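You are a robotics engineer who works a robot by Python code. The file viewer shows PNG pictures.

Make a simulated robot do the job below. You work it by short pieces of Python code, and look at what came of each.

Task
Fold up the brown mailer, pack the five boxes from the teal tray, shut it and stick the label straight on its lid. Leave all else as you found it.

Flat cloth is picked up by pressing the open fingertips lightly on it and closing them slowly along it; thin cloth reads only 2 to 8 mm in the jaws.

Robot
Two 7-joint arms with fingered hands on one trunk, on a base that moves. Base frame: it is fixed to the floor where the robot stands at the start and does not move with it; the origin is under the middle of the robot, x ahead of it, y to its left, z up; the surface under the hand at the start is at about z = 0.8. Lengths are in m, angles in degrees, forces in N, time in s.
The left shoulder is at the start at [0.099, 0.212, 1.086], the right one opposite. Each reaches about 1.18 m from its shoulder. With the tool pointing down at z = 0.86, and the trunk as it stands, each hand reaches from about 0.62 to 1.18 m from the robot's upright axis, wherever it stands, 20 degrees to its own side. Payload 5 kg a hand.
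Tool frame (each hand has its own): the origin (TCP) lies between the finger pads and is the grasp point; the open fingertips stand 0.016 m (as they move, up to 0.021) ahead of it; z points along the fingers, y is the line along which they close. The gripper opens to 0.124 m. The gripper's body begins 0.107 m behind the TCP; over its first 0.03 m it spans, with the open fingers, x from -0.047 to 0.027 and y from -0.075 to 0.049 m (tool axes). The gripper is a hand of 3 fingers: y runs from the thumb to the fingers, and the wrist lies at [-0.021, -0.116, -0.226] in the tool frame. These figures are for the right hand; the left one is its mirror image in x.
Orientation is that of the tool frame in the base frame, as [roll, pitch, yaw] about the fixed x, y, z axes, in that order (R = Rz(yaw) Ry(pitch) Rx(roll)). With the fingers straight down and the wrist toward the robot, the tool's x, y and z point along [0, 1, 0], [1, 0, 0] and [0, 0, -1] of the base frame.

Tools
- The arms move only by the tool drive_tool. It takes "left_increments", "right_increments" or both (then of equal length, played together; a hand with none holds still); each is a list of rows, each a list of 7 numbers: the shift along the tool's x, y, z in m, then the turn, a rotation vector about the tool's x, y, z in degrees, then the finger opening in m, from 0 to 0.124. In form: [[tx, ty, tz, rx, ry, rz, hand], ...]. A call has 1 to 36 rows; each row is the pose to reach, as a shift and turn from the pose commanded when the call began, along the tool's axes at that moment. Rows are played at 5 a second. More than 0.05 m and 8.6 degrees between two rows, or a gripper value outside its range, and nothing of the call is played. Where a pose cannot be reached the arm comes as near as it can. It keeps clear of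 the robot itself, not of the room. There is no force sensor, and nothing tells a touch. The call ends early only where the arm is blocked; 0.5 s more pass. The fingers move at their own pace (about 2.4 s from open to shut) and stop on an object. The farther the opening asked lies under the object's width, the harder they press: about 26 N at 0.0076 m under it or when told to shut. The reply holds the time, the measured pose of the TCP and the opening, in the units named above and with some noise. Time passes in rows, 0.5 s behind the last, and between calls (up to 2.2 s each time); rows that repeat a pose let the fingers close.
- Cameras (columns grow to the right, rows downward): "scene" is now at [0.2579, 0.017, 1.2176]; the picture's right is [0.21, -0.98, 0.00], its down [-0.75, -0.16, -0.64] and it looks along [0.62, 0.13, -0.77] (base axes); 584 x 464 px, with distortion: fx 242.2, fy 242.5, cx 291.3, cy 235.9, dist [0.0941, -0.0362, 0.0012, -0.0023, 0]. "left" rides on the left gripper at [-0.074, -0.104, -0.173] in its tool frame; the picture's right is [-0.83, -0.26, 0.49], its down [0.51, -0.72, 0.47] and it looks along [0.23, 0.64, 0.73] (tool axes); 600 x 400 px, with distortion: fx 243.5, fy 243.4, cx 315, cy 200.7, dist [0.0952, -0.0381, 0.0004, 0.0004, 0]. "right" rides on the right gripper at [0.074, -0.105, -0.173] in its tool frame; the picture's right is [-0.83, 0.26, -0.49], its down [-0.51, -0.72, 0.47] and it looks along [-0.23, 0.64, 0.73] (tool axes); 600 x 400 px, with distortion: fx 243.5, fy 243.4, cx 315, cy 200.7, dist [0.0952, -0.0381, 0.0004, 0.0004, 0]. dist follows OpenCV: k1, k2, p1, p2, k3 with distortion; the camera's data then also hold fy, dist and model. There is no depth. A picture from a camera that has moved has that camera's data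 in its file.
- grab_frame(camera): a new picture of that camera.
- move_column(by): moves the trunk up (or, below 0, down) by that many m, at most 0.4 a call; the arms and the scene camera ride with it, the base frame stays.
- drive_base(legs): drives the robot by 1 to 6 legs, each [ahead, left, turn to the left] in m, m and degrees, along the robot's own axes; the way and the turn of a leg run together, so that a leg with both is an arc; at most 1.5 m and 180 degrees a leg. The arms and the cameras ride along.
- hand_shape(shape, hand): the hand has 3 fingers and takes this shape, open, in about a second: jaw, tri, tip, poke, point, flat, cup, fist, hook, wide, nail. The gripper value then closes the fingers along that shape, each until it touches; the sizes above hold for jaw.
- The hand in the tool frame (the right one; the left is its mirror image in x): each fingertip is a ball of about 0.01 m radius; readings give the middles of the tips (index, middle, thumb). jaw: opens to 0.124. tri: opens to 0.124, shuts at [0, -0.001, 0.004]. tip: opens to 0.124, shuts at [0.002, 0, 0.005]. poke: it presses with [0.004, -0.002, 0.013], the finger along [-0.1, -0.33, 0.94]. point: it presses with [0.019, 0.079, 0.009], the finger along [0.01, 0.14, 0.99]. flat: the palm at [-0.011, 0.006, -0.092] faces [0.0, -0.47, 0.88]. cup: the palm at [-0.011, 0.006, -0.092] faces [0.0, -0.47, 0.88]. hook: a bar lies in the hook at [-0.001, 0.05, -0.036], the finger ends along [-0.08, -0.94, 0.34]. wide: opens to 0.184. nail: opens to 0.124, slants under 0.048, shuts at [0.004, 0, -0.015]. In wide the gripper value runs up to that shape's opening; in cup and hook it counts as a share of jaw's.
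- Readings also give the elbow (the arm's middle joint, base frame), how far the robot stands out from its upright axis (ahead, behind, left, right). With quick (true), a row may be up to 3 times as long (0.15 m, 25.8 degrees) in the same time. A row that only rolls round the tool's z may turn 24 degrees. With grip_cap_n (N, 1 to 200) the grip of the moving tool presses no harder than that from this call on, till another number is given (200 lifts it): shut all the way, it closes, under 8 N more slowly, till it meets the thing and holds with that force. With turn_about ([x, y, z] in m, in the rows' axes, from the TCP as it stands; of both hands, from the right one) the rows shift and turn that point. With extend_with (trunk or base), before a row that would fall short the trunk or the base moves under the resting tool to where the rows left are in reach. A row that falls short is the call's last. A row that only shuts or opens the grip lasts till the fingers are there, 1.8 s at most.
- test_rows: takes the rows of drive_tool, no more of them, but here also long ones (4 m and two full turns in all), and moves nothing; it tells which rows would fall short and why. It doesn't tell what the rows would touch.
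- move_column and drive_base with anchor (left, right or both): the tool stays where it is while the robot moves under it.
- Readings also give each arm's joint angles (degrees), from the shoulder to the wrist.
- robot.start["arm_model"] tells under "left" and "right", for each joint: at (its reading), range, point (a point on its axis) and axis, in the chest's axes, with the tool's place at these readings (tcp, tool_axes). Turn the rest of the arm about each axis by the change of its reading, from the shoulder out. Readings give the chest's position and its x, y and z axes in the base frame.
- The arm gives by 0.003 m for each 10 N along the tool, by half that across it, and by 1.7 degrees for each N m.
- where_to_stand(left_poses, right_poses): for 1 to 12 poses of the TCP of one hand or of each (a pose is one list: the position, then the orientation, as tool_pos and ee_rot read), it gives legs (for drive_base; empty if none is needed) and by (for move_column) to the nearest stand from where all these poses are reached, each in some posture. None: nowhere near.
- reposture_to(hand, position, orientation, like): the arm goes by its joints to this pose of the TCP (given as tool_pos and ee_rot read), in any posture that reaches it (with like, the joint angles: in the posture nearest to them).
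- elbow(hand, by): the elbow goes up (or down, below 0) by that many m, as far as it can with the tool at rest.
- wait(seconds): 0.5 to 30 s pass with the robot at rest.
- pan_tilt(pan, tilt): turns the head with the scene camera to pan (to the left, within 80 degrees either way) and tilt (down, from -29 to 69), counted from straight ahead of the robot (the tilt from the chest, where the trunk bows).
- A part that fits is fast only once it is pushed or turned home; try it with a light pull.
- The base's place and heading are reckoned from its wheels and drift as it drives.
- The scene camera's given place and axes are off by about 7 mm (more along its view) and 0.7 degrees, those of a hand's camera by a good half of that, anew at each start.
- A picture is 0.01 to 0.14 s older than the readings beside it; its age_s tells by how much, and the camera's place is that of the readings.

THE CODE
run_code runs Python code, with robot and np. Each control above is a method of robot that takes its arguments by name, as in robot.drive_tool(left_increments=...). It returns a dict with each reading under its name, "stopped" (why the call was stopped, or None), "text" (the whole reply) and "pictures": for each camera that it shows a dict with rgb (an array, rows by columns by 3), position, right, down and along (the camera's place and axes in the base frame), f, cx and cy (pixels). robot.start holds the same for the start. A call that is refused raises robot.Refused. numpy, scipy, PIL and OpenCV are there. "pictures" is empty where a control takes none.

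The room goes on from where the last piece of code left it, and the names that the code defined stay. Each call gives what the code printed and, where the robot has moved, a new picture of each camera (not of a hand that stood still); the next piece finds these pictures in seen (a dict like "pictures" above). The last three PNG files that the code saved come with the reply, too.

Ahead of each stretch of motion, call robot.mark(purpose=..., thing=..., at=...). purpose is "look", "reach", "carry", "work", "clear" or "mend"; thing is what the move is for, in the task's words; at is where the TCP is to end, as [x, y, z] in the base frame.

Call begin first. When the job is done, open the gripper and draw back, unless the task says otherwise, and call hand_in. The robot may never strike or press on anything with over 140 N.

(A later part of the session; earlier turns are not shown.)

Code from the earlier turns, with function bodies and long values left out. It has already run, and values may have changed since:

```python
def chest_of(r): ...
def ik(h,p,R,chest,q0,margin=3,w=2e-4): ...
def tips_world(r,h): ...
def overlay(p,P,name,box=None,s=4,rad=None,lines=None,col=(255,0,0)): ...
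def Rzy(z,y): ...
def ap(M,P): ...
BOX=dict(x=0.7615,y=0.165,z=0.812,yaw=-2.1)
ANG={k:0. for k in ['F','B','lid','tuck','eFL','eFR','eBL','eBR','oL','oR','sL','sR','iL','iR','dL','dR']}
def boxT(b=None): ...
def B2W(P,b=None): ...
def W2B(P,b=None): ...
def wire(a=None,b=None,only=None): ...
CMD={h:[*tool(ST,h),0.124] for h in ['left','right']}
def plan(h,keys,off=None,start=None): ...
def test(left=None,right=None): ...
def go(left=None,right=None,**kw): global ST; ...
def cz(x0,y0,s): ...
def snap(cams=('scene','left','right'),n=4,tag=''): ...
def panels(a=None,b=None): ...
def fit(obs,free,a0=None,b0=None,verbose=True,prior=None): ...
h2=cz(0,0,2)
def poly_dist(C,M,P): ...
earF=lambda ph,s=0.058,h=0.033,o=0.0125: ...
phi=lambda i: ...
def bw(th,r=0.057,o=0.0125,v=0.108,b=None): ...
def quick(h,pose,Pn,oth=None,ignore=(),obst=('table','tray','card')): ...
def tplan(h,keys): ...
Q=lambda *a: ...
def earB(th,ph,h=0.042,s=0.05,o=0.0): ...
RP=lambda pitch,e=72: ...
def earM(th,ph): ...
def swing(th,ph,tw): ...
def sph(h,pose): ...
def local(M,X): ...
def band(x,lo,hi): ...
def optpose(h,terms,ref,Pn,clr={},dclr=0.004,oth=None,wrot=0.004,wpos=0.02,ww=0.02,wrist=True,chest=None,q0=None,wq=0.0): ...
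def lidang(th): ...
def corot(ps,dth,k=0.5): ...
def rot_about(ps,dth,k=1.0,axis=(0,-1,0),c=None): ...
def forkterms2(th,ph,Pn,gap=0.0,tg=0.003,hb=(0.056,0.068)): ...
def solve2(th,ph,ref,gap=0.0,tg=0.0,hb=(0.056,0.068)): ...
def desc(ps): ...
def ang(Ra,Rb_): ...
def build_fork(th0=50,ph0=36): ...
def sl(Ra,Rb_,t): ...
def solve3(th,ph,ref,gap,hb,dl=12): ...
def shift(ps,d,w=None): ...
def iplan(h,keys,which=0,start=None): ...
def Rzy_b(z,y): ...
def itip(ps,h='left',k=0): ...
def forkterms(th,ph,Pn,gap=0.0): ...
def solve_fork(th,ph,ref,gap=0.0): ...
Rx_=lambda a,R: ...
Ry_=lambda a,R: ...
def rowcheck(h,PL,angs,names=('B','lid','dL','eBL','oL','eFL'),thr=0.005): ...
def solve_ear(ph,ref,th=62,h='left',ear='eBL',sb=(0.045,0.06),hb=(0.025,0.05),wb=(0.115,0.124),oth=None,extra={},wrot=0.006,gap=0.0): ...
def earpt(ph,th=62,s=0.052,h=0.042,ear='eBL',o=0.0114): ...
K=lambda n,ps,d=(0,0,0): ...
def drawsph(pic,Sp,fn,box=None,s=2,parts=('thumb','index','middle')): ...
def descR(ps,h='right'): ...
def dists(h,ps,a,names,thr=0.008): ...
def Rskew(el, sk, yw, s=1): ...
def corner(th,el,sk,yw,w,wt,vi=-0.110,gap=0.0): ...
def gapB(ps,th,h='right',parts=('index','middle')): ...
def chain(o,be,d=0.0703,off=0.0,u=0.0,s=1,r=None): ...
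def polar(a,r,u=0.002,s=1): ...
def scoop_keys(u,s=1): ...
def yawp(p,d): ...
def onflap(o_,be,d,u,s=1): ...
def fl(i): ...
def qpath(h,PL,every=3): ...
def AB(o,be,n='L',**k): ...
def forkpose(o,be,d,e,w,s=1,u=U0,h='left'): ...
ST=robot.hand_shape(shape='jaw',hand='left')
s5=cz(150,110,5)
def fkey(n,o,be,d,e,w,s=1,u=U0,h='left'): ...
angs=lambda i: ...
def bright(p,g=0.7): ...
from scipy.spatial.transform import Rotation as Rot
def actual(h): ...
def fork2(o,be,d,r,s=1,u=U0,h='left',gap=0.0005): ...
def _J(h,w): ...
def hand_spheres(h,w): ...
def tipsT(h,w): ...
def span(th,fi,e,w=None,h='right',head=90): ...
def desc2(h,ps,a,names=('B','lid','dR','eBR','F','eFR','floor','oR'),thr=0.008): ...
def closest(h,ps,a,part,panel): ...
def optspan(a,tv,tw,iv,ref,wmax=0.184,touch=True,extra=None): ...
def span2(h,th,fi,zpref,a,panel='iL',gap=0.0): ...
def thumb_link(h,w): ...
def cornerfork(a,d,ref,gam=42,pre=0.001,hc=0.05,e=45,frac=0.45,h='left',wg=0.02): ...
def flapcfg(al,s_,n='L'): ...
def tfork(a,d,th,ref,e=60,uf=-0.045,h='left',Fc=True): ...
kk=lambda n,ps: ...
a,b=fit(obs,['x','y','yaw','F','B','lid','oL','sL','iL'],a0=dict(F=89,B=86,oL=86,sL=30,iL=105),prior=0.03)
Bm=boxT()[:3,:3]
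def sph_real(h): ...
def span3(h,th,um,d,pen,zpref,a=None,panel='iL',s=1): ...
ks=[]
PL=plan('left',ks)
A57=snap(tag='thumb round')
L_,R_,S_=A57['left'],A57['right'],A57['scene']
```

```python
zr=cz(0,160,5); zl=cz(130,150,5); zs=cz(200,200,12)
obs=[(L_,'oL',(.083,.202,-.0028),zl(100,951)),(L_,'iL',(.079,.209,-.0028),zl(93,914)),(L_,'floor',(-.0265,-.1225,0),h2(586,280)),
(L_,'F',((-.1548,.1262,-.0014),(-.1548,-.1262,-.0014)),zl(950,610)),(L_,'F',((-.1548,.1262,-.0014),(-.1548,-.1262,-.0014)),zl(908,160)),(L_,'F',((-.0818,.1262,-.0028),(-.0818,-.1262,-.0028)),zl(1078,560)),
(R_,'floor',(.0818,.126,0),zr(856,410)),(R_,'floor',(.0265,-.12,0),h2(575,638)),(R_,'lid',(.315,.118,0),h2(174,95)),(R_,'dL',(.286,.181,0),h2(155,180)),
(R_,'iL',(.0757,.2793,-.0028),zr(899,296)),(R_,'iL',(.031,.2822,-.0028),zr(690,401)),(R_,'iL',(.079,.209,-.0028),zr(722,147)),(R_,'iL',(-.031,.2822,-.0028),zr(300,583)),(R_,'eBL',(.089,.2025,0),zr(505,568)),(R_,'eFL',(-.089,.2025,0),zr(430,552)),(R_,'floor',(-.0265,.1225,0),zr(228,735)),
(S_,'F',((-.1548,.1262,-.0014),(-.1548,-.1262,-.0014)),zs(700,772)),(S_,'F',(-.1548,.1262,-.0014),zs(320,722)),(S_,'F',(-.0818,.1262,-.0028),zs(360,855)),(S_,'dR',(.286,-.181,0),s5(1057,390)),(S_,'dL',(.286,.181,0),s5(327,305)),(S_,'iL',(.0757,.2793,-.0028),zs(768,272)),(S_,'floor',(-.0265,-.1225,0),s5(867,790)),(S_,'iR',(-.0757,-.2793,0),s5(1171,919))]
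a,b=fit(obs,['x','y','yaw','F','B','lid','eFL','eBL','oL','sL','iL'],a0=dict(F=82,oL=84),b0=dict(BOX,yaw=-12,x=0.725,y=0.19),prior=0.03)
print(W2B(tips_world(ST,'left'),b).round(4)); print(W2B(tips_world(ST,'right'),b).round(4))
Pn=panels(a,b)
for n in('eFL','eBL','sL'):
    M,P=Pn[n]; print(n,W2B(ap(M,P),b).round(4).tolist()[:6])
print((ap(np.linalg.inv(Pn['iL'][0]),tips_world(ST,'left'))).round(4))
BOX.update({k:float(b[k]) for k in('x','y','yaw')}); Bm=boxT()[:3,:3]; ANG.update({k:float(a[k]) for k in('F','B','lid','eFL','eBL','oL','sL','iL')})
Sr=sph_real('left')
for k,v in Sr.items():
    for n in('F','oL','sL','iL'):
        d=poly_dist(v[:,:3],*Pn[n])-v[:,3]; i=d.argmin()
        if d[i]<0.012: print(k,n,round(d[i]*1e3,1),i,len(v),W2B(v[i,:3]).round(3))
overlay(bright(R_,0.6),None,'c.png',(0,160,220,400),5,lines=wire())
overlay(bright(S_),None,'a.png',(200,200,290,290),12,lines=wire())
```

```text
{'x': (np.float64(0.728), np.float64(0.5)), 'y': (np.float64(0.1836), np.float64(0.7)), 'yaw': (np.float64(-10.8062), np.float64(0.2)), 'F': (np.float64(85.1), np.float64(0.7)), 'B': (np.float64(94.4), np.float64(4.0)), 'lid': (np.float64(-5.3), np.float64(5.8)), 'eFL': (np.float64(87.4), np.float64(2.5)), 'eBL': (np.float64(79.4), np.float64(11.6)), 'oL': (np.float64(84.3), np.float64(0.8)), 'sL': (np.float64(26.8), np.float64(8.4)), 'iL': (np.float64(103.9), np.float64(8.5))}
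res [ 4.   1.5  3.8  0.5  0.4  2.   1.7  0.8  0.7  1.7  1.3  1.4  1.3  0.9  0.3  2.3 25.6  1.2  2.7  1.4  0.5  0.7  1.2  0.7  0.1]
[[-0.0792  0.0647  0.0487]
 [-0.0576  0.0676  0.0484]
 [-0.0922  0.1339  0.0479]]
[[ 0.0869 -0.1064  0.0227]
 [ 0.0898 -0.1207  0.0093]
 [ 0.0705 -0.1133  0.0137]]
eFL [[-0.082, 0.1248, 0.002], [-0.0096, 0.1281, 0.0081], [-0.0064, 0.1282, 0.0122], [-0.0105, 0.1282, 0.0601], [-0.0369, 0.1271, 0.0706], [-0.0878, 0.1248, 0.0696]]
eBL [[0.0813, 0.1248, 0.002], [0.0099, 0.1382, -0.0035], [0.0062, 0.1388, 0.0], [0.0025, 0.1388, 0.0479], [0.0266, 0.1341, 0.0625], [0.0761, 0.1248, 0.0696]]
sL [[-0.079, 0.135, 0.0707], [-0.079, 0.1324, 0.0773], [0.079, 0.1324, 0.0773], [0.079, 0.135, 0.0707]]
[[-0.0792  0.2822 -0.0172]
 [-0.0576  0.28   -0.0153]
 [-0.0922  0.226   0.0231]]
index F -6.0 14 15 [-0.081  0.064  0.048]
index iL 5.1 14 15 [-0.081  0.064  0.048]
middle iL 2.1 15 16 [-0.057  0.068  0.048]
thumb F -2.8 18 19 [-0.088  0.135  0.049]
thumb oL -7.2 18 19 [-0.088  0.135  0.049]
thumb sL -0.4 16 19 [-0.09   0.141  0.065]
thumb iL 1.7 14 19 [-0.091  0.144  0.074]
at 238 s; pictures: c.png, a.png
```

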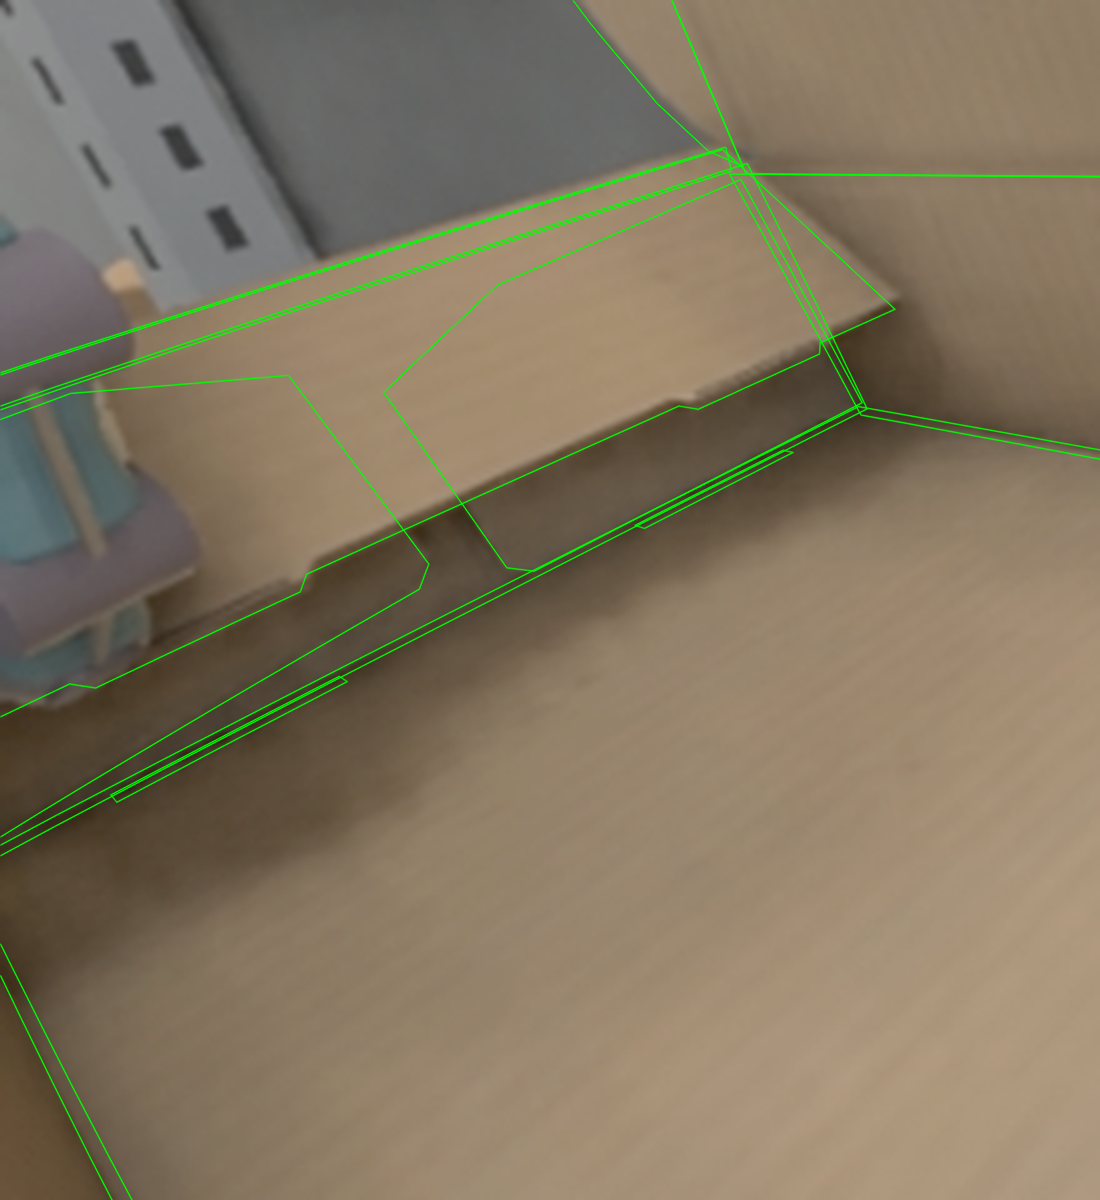

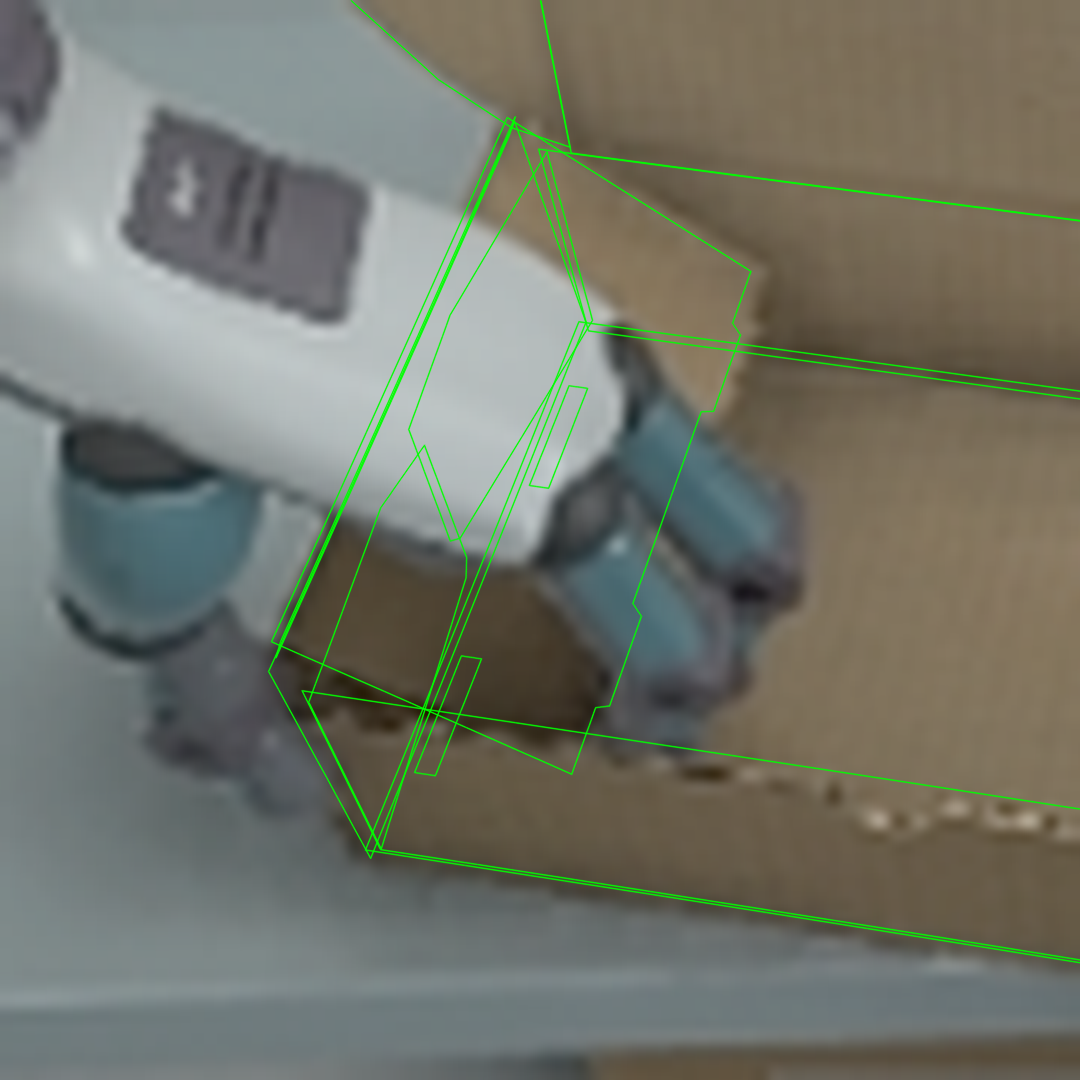

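```python
obs2=[o for i,o in enumerate(obs) if i not in(14,16)]
a,b=fit(obs2,['x','y','yaw','F','lid','eFL','oL','sL','iL'],a0=dict(B=91,eBL=89,lid=-2),prior=0.03)
BOX.update({k:float(b[k]) for k in('x','y','yaw')}); Bm=boxT()[:3,:3]; ANG.update({k:float(a[k]) for k in('F','B','lid','eFL','eBL','oL','sL','iL')})
print(W2B(tips_world(ST,'left')).round(4)); print(ap(np.linalg.inv(panels()['iL'][0]),tips_world(ST,'left')).round(4))
print('now z',(Bm.T@CMD['left'][1][:,2]).round(2),'y',(Bm.T@CMD['left'][1][:,1]).round(2))
def span4(h,th,fi,zpref):
    th=np.array(th,float); fi=np.array(fi,float); zpref=np.array(zpref,float)/np.linalg.norm(zpref)
    ws=np.linspace(0,0.124,125); sep=[np.linalg.norm(tipsT(h,x)[1]-tipsT(h,x)[2]) for x in ws]; w=float(np.interp(np.linalg.norm(fi-th),sep,ws))
    T=tipsT(h,w); dT=T[1]-T[2]; dd=fi-th
    R=Bm@Rot.align_vectors([dd/np.linalg.norm(dd),zpref],[dT/np.linalg.norm(dT),[0,0,1]],weights=[1e4,1])[0].as_matrix()
    return [B2W(th)-R@T[2],R,w]
M=panels()['iL'][0]; loc=ap(np.linalg.inv(M),tips_world(ST,'left'))[1]
f1=W2B(ap(M,[-0.053,0.209+0.049,loc[2]])); print(f1)
offL=np.array([0.0,0.002,0.001])
ks=[]
for n,th,fi,z,aa in [(5,(-0.110,0.137,0.049),f1,(-0.05,-0.15,-1),{}),(4,(-0.119,0.113,0.054),(-0.051,0.081,0.086),(0.15,-0.5,-0.85),dict(oL=86,sL=10,iL=87,F=77)),(4,(-0.0895,0.112,0.054),(-0.049,0.079,0.085),(0.1,-0.6,-0.8),dict(oL=87,sL=10,iL=87,F=91))]:
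    ps=span4('left',th,fi,z); ks.append(kk(n,ps)); print((Bm.T@ps[1][:,2]).round(2),(Bm.T@ps[1][:,1]).round(2),end=''); desc2('left',ps,aa,('F','oL','sL','iL','lid','dL','floor'),0.012)
PL=plan('left',ks); test(PL)
```

```text
{'x': (np.float64(0.7283), np.float64(0.5)), 'y': (np.float64(0.1836), np.float64(0.7)), 'yaw': (np.float64(-10.9792), np.float64(0.2)), 'F': (np.float64(84.7), np.float64(0.6)), 'lid': (np.float64(-0.1), np.float64(0.4)), 'eFL': (np.float64(86.7), np.float64(2.4)), 'oL': (np.float64(84.2), np.float64(0.8)), 'sL': (np.float64(25.6), np.float64(8.0)), 'iL': (np.float64(105.6), np.float64(8.2))}
res [3.6 0.9 3.8 0.3 0.5 1.5 2.3 0.8 0.7 2.5 1.  1.8 1.5 0.5 1.4 1.2 2.8 1.3 0.6 0.5 1.2 0.6 0.3]
[[-0.0797  0.0644  0.0487]
 [-0.0581  0.0674  0.0484]
 [-0.0929  0.1336  0.0479]]
[[-0.0797  0.2826 -0.0179]
 [-0.0581  0.2804 -0.0159]
 [-0.0929  0.2266  0.0227]]
now z [ 0.   -0.01 -1.  ] y [ 0.2  -0.98  0.01]
[-0.053   0.0857  0.0614]
[ 0.03 -0.22 -0.97] [ 0.58 -0.79  0.2 ]  w 0.056 [[-0.073, 0.072, 0.064], [-0.053, 0.086, 0.061], [-0.11, 0.137, 0.049]] {'in-F': 4, 'mi-iL': 3}
[ 0.17 -0.51 -0.84] [ 0.71 -0.53  0.46]  w 0.060 [[-0.068, 0.064, 0.093], [-0.051, 0.081, 0.086], [-0.119, 0.113, 0.054]] {'in-iL': 6, 'mi-iL': -1, 'th-F': 12}
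[ 0.12 -0.61 -0.78] [ 0.45 -0.67  0.6 ]  w 0.038 [[-0.071, 0.069, 0.09], [-0.049, 0.079, 0.085], [-0.09, 0.112, 0.054]] {'in-F': 9, 'in-iL': 4, 'mi-iL': -1, 'th-F': -3, 'th-oL': 0, 'th-sL': 6, 'th-iL': 8}
left 13 rows, max step [0.007 7.83 ]
every row is in reach
left fingertips at the last pose, as now bent (base frame): [[0.675, 0.262, 0.896], [0.697, 0.265, 0.892], [0.655, 0.314, 0.853]]
at 238 s; pictures: scene
```

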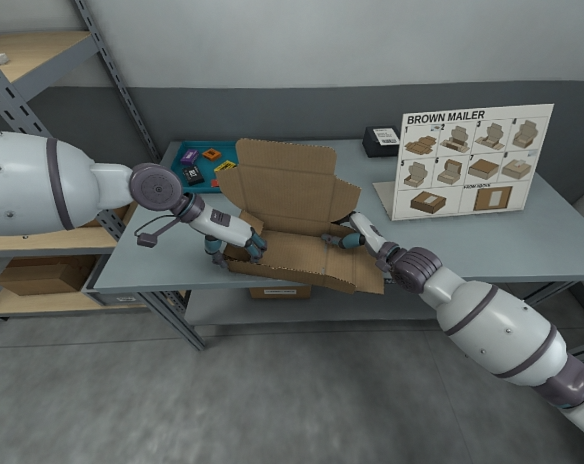

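```python
f1=W2B(ap(M,[-0.053,0.209+0.049,-0.0143]))
ks[0]=kk(5,span4('left',(-0.110,0.137,0.049),f1,(-0.05,-0.15,-1)))
PL=plan('left',ks)
robot.mark(purpose='mend',thing='left inner wall and front wall of the mailer',at=PL[-1][0].tolist())
go(PL)
A58=snap(tag='T again')
L_,R_,S_=A58['left'],A58['right'],A58['scene']
aa=dict(oL=87,sL=10,iL=87,F=90)
overlay(bright(R_,0.6),None,'c.png',None,2,lines=wire(aa))
overlay(bright(L_),tips_world(ST,'left'),'b.png',None,2,0.01,lines=wire(aa))
overlay(S_,None,'a.png',(150,110,430,300),5,lines=wire(aa))
print(W2B(tips_world(ST,'left')).round(3),ST['left_fingertips'])
```

```text
left pos [0.672  0.2917 0.8785] err mm [1.  2.5 2.1] rot err [-0.3  0.3  0.2] w 0.0449 jaw q [ 71.  68. -67. 114. 148. -33. -78.] elb [0.33 0.8  1.09]
right pos [0.7832 0.0569 0.822 ] err mm [ 1.8 -0.1  4.7] rot err [ 0.6  0.4 -0.6] w 0.003 jaw q [ 37.  47. -33. 113.  35. -14.  55.] elb [ 0.26 -0.39  0.9 ]
t 241.4 stopped None
["left joints allow a turn about the tool's z of: [150.0, -30.0]"]
[[-0.07   0.072  0.091]
 [-0.046  0.077  0.09 ]
 [-0.092  0.113  0.056]] [[-0.0079, 0.027, 0.0038], [0.0154, 0.0344, 0.0037], [-0.0026, -0.0304, 0.0029]]
at 241 s; pictures: scene, left, c.png, b.png, a.png
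```

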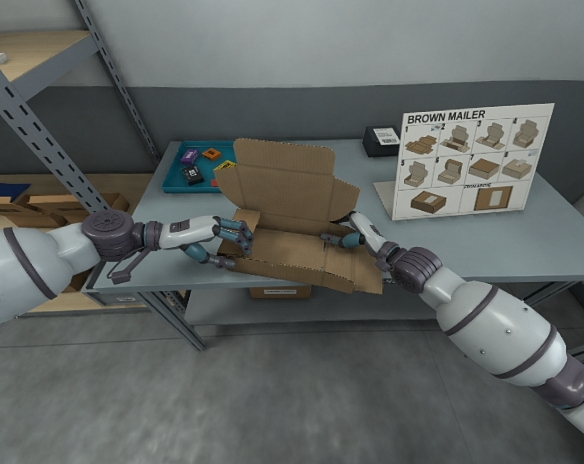

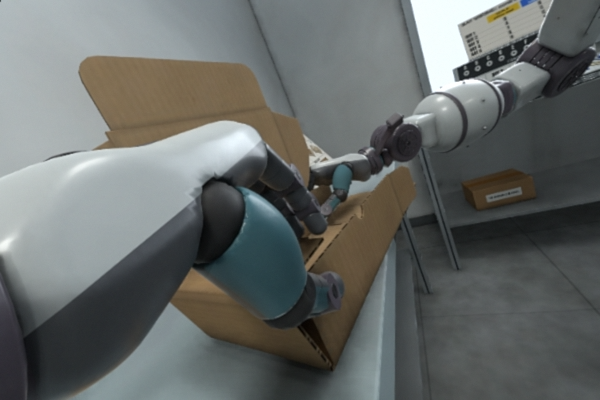

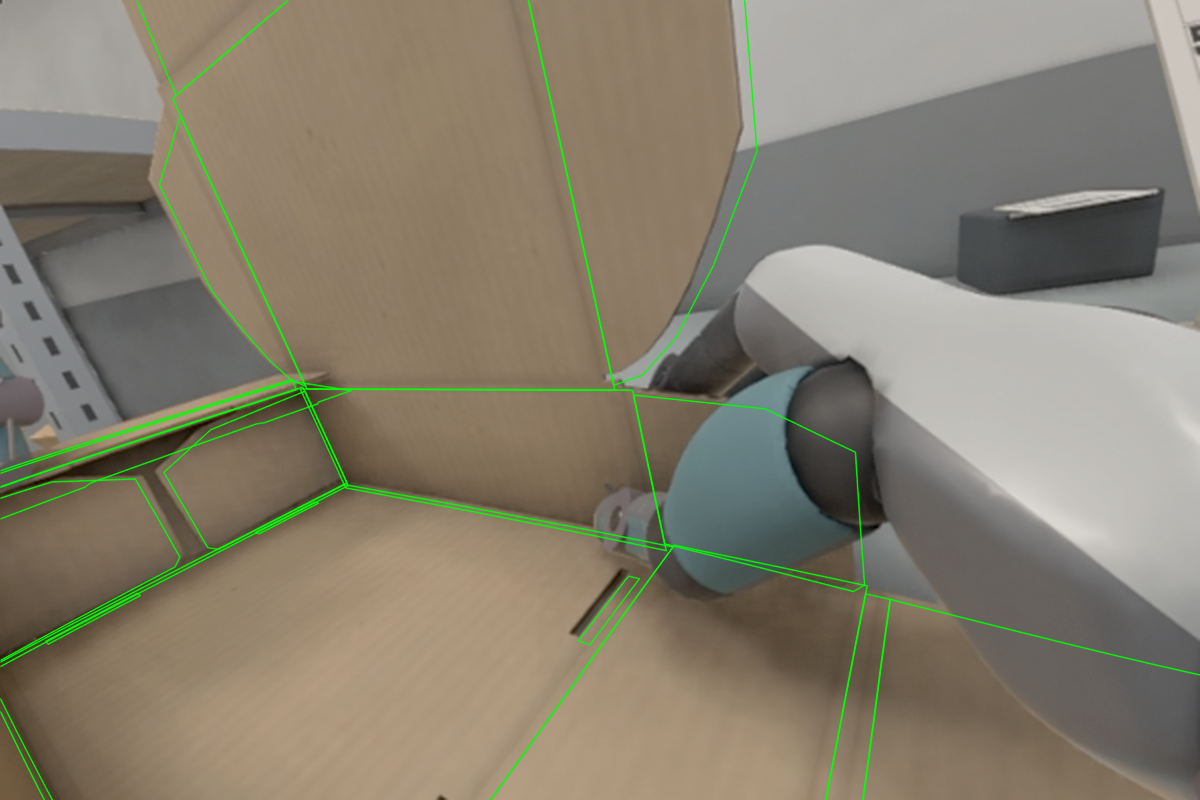

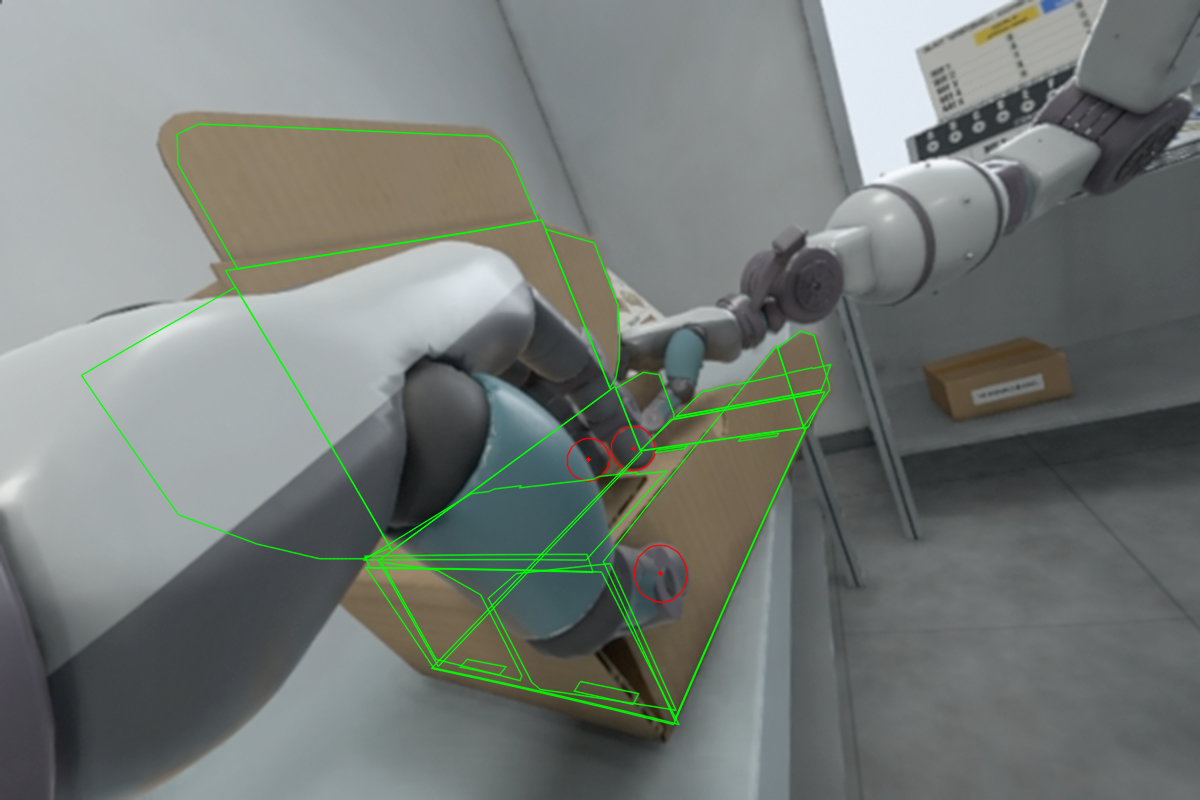

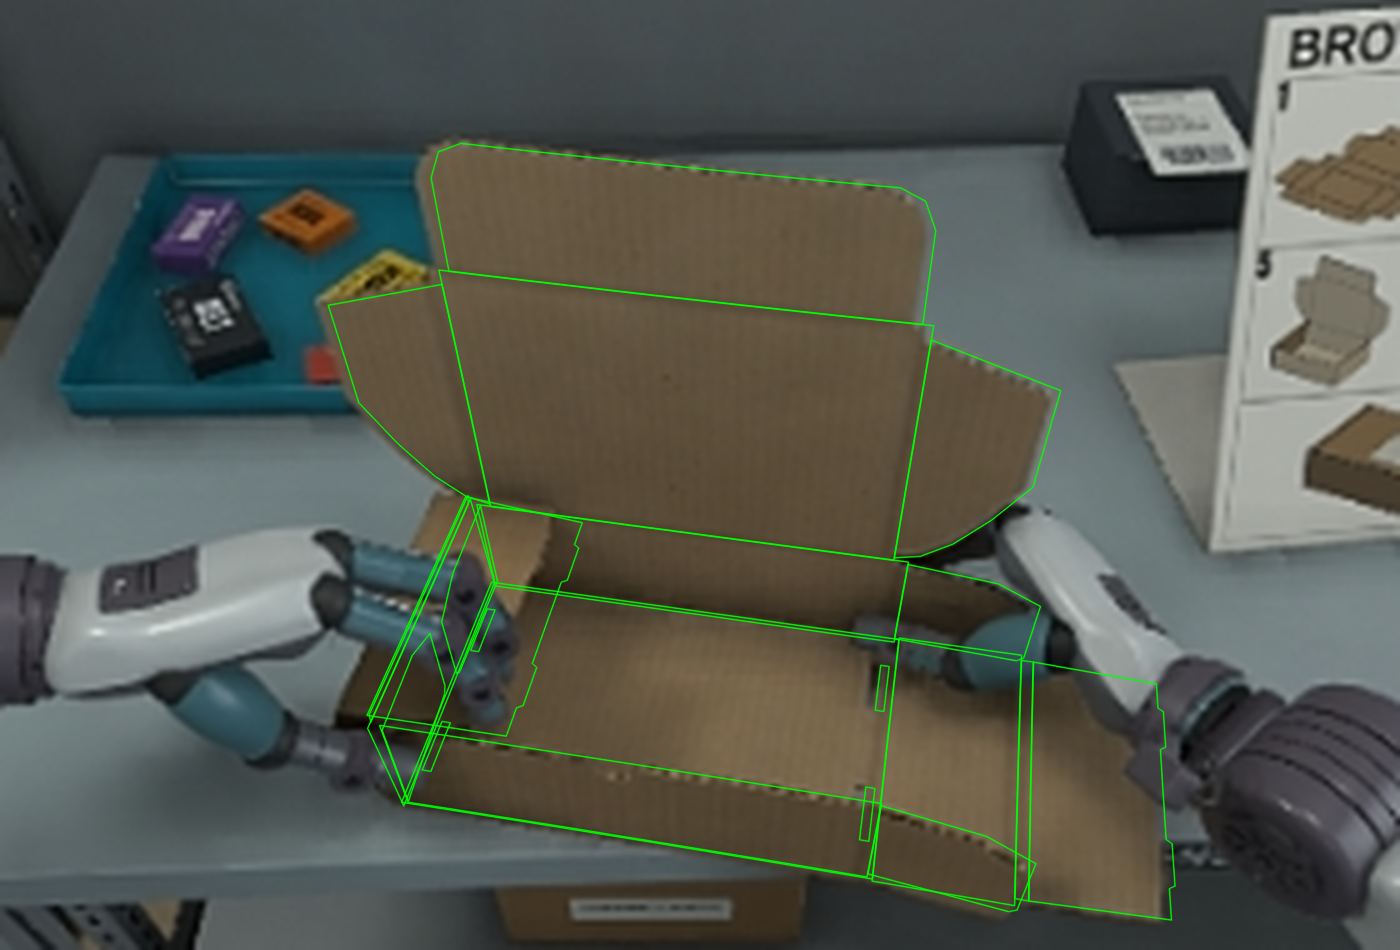

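```python
obs=[(L_,'oL',(-.083,.129,-.0028),h2(666,741)),(L_,'oL',(.083,.129,-.0028),h2(422,674)),(L_,'oL',(.083,.202,-.0028),h2(341,603)),(L_,'iL',(-.0757,.2793,-.0014),h2(645,476)),(L_,'lid',(.315,.118,0),h2(211,265)),
(L_,'F',((-.1548,.1262,-.0014),(-.1548,-.1262,-.0014)),h2(650,500)),(L_,'F',(-.1548,-.1262,-.0014),h2(779,346)),
(R_,'floor',(.0818,.126,0),h2(342,484)),(R_,'floor',(.0265,-.12,0),h2(570,633)),(R_,'lid',(.315,.118,0),h2(158,90)),(R_,'dL',(.286,.181,0),h2(148,178)),(R_,'B',(.1548,-.1262,0),h2(622,384)),
(R_,'iL',(.0757,.2793,-.0014),h2(327,374)),(R_,'eBL',(.137,.2025,0),h2(156,469)),(R_,'eFL',(-.137,.2025,0),h2(128,476)),
(S_,'F',((-.1548,.1262,-.0014),(-.1548,-.1262,-.0014)),s5(720,780)),(S_,'dR',(.286,-.181,0),s5(1052,387)),(S_,'dL',(.286,.181,0),s5(316,299)),(S_,'iL',(.0757,.2793,-.0028),s5(553,511)),(S_,'oL',(-.083,.202,-.0028),s5(336,718)),(S_,'iR',(-.0757,-.2793,0),s5(1162,919))]
a,b=fit(obs,['x','y','yaw','F','B','lid','eFL','eBL','oL','sL','iL'],a0=dict(aa,oL=76),prior=0.03)
BOX.update({k:float(b[k]) for k in('x','y','yaw')}); Bm=boxT()[:3,:3]; ANG.update({k:float(a[k]) for k in('F','B','lid','eFL','eBL','oL','sL','iL')})
print(W2B(tips_world(ST,'left')).round(4)); print(ap(np.linalg.inv(panels()['iL'][0]),tips_world(ST,'left')).round(4)); print(W2B(tips_world(ST,'right')).round(4))
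overlay(bright(L_),tips_world(ST,'left'),'b.png',(150,170,420,380),5,0.01,lines=wire())
```

```text
{'x': (np.float64(0.7299), np.float64(0.5)), 'y': (np.float64(0.1878), np.float64(0.5)), 'yaw': (np.float64(-10.74), np.float64(0.2)), 'F': (np.float64(89.3), np.float64(1.3)), 'B': (np.float64(91.0), np.float64(0.8)), 'lid': (np.float64(1.5), np.float64(1.0)), 'eFL': (np.float64(84.8), np.float64(5.4)), 'eBL': (np.float64(82.2), np.float64(4.2)), 'oL': (np.float64(78.3), np.float64(1.7)), 'sL': (np.float64(2.6), np.float64(19.2)), 'iL': (np.float64(96.7), np.float64(17.8))}
res [2.5 2.7 5.7 1.1 3.5 2.  1.4 0.5 0.4 5.1 4.2 2.6 1.9 0.  0.1 0.  1.2 1.9 1.  1.4 0.9]
[[-0.0706  0.0677  0.0906]
 [-0.0467  0.0726  0.0904]
 [-0.0918  0.1085  0.0559]]
[[-0.0706  0.2867 -0.0117]
 [-0.0467  0.2818 -0.0117]
 [-0.0918  0.2444  0.0212]]
[[ 0.0858 -0.1075  0.0274]
 [ 0.0887 -0.1254  0.0099]
 [ 0.07   -0.1161  0.0174]]
at 241 s; pictures: b.png
```

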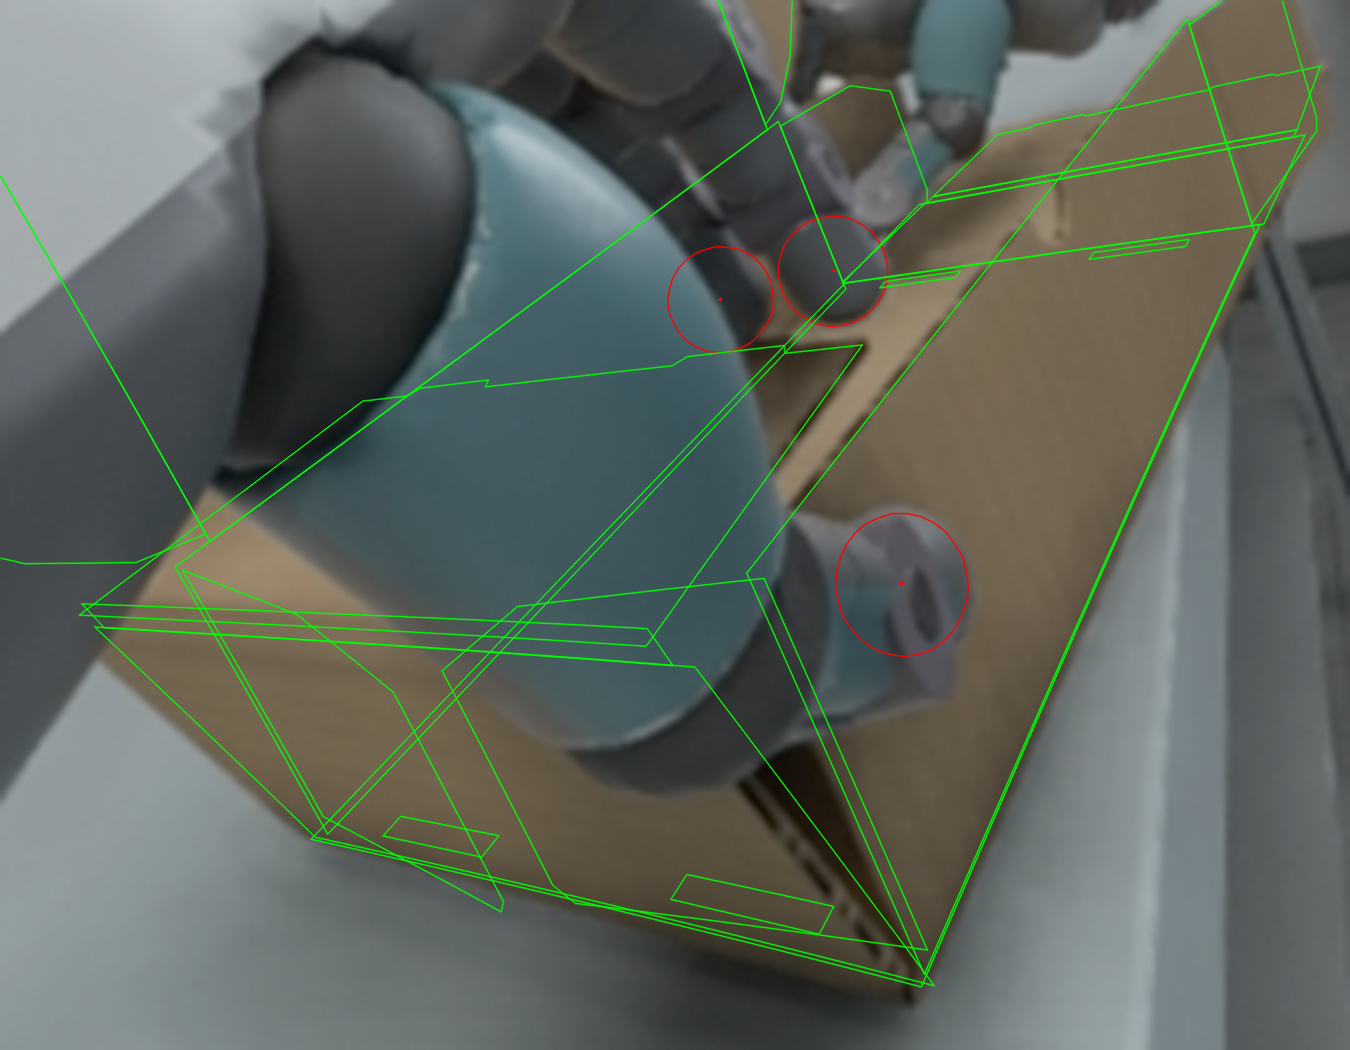

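```python
offL=np.array([0.001,0.002,0.002])
ks=[]
for n,th,fi,z,aa in [(4,(-0.115,0.128,0.048),(-0.046,0.082,0.0870),(0.1,-0.6,-0.8),dict(F=78,oL=75,iL=103)),(4,(-0.102,0.163,0.040),(-0.046,0.086,0.0865),(0.05,-0.6,-0.8),dict(F=78,oL=75,iL=103)),(3,(-0.068,0.161,0.042),(-0.044,0.087,0.087),(0,-0.6,-0.8),dict(F=78,oL=75,iL=103)),
     (4,(-0.043,0.1435,0.052),(-0.027,0.084,0.101),(0,-0.65,-0.75),dict(F=75,oL=88,sL=8,iL=69)),(3,(-0.043,0.1405,0.050),(-0.027,0.079,0.0835),(0,-0.6,-0.8),dict(F=75,oL=90,sL=8,iL=83))]:
    ps=span4('left',th,fi,z); ks.append(kk(n,ps)); print((Bm.T@ps[1][:,2]).round(2),(Bm.T@ps[1][:,1]).round(2),end=''); desc2('left',ps,aa,('F','oL','sL','iL','lid','dL','floor'),0.012)
PL=plan('left',ks); test(PL)
def frontpinch(F,v,e,w,r=0.052):
    MF=panels(dict(F=F))['F'][0]; n=MF[:3,2]; up=-MF[:3,0]; al=MF[:3,1]
    z=al*np.cos(np.radians(e))-up*np.sin(np.radians(e)); R=Rzy(z,n)
    return [ap(MF,[-0.0818-r,v,-0.0014]),R,w]
ch=chest_of(ST)
for v,e in [(-0.09,35),(-0.05,35),(-0.05,50),(-0.09,55),(-0.05,70)]:
    for F in (75,91):
        ps=frontpinch(F,v,e,0.03); q,er,ea=ik('right',ps[0],ps[1],ch,np.array(ST['right_joint angles'],float))
        print(v,e,F,np.round(q),round(er,3),round(ea,1),'wrist',(ps[0]+ps[1]@[-0.021,-0.116,-0.226]).round(2),dists('right',ps,dict(F=F),['F','eFR','floor'],0.02))
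```

```text
[ 0.08 -0.58 -0.81] [ 0.63 -0.6   0.5 ]  w 0.070 [[-0.065, 0.069, 0.095], [-0.046, 0.082, 0.087], [-0.115, 0.128, 0.048]] {'in-iL': 11, 'mi-iL': 0, 'th-F': 10}
[-0.   -0.53 -0.85] [ 0.39 -0.78  0.49]  w 0.085 [[-0.069, 0.078, 0.092], [-0.046, 0.086, 0.087], [-0.102, 0.163, 0.04]] {'in-iL': 5, 'mi-iL': 0}
[-0.02 -0.53 -0.84] [ 0.09 -0.84  0.53]  w 0.068 [[-0.068, 0.086, 0.089], [-0.044, 0.087, 0.087], [-0.068, 0.161, 0.042]] {'in-iL': 2, 'mi-iL': 0, 'th-oL': 8}
[-0.   -0.65 -0.76] [ 0.   -0.76  0.65]  w 0.057 [[-0.051, 0.084, 0.101], [-0.027, 0.084, 0.101], [-0.043, 0.144, 0.052]] {'in-iL': -2, 'mi-iL': -2, 'th-oL': 1, 'th-sL': 11}
[-0.03 -0.5  -0.87] [ 0.   -0.87  0.5 ]  w 0.050 [[-0.051, 0.079, 0.084], [-0.027, 0.079, 0.084], [-0.043, 0.14, 0.05]] {'in-iL': -5, 'mi-iL': -5, 'th-oL': 0, 'th-sL': 11}
left 18 rows, max step [0.008 7.153]
every row is in reach
left fingertips at the last pose, as now bent (base frame): [[0.696, 0.281, 0.883], [0.717, 0.271, 0.886], [0.711, 0.329, 0.856]]
-0.09 35 75 [ 11.  33. -19. 137.  16. -34.  64.] 0.0 0.0 wrist [ 0.44 -0.05  0.93] {'in-F': 14, 'mi-F': 14, 'th-F': 13, 'pa-eFR': 19}
-0.09 35 91 [ 24.  43. -26. 137.  23. -46.  83.] 0.0 0.0 wrist [ 0.48 -0.06  0.97] {'in-F': 14, 'mi-F': 14, 'th-F': 13, 'pa-eFR': 19}
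-0.05 35 75 [ 14.  28. -23. 136.  12. -38.  64.] 0.0 0.0 wrist [ 0.45 -0.01  0.93] {'in-F': 14, 'mi-F': 14, 'th-F': 13, 'pa-eFR': 10}
-0.05 35 91 [ 26.  36. -29. 136.  20. -50.  81.] 0.0 0.0 wrist [ 0.49 -0.02  0.97] {'in-F': 14, 'mi-F': 14, 'th-F': 13, 'pa-eFR': 10}
-0.05 50 75 [ 21.  27. -29. 140.  -1. -58.  66.] 0.0 0.0 wrist [0.45 0.03 0.98] {'in-F': 14, 'mi-F': 14, 'th-F': 13}
-0.05 50 91 [ 37.  37. -37. 138.  16. -70.  82.] 0.0 0.0 wrist [0.5  0.02 1.01] {'in-F': 14, 'mi-F': 14, 'th-F': 13}
-0.09 55 75 [ 28.  44. -38. 141.  -3. -54.  83.] 0.006 4.1 wrist [0.44 0.   0.99] {'in-F': 14, 'mi-F': 14, 'th-F': 13}
-0.09 55 91 [ 37.  41. -35. 140.  19. -73.  80.] 0.0 0.0 wrist [ 0.5  -0.01  1.03] {'in-F': 14, 'mi-F': 14, 'th-F': 13}
-0.05 70 75 [ 41.  31. -50. 141. -12. -87.  73.] 0.002 0.6 wrist [0.45 0.09 1.02] {'in-F': 14, 'mi-F': 14, 'th-F': 13}
-0.05 70 91 [ 51.  33. -48. 138.  13. -95.  79.] 0.0 0.0 wrist [0.51 0.08 1.06] {'in-F': 14, 'mi-F': 14, 'th-F': 13}
at 241 s; pictures: scene
```

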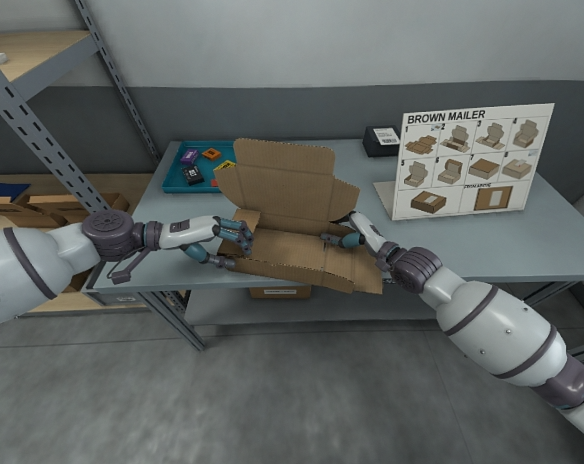

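```python
PL=plan('left',ks[:4])
robot.mark(purpose='work',thing='left side wall of the mailer',at=PL[-1][0].tolist())
go(PL)
A59=snap(tag='fork again')
L_,R_,S_=A59['left'],A59['right'],A59['scene']
aa=dict(F=75,oL=88,sL=8,iL=69,eFL=91,eBL=88)
overlay(bright(R_,0.6),None,'c.png',None,2,lines=wire(aa))
overlay(bright(L_),tips_world(ST,'left'),'b.png',None,2,0.01,lines=wire(aa))
overlay(S_,None,'a.png',(150,110,430,300),5,lines=wire(aa))
print(W2B(tips_world(ST,'left')).round(3),ST['left_fingertips'])
```

```text
left pos [0.7086 0.3092 0.883 ] err mm [0.3 0.9 2.2] rot err [-0.3  0.3 -0.1] w 0.0552 jaw q [ 77.  58. -66.  96. 149. -64. -94.] elb [0.4  0.76 1.06]
right pos [0.7824 0.0569 0.8223] err mm [ 1.  -0.1  5. ] rot err [ 0.5  0.7 -0.5] w 0.0031 jaw q [ 38.  47. -34. 113.  36. -14.  55.] elb [ 0.26 -0.39  0.9 ]
t 245.1 stopped None
["left joints allow a turn about the tool's z of: [110.0, -60.0]"]
[[-0.051  0.084  0.101]
 [-0.028  0.083  0.101]
 [-0.044  0.142  0.054]] [[-0.0074, 0.0371, 0.0047], [0.0157, 0.0379, 0.0048], [-0.0007, -0.0378, 0.0029]]
at 245 s; pictures: scene, left, c.png, b.png, a.png
```

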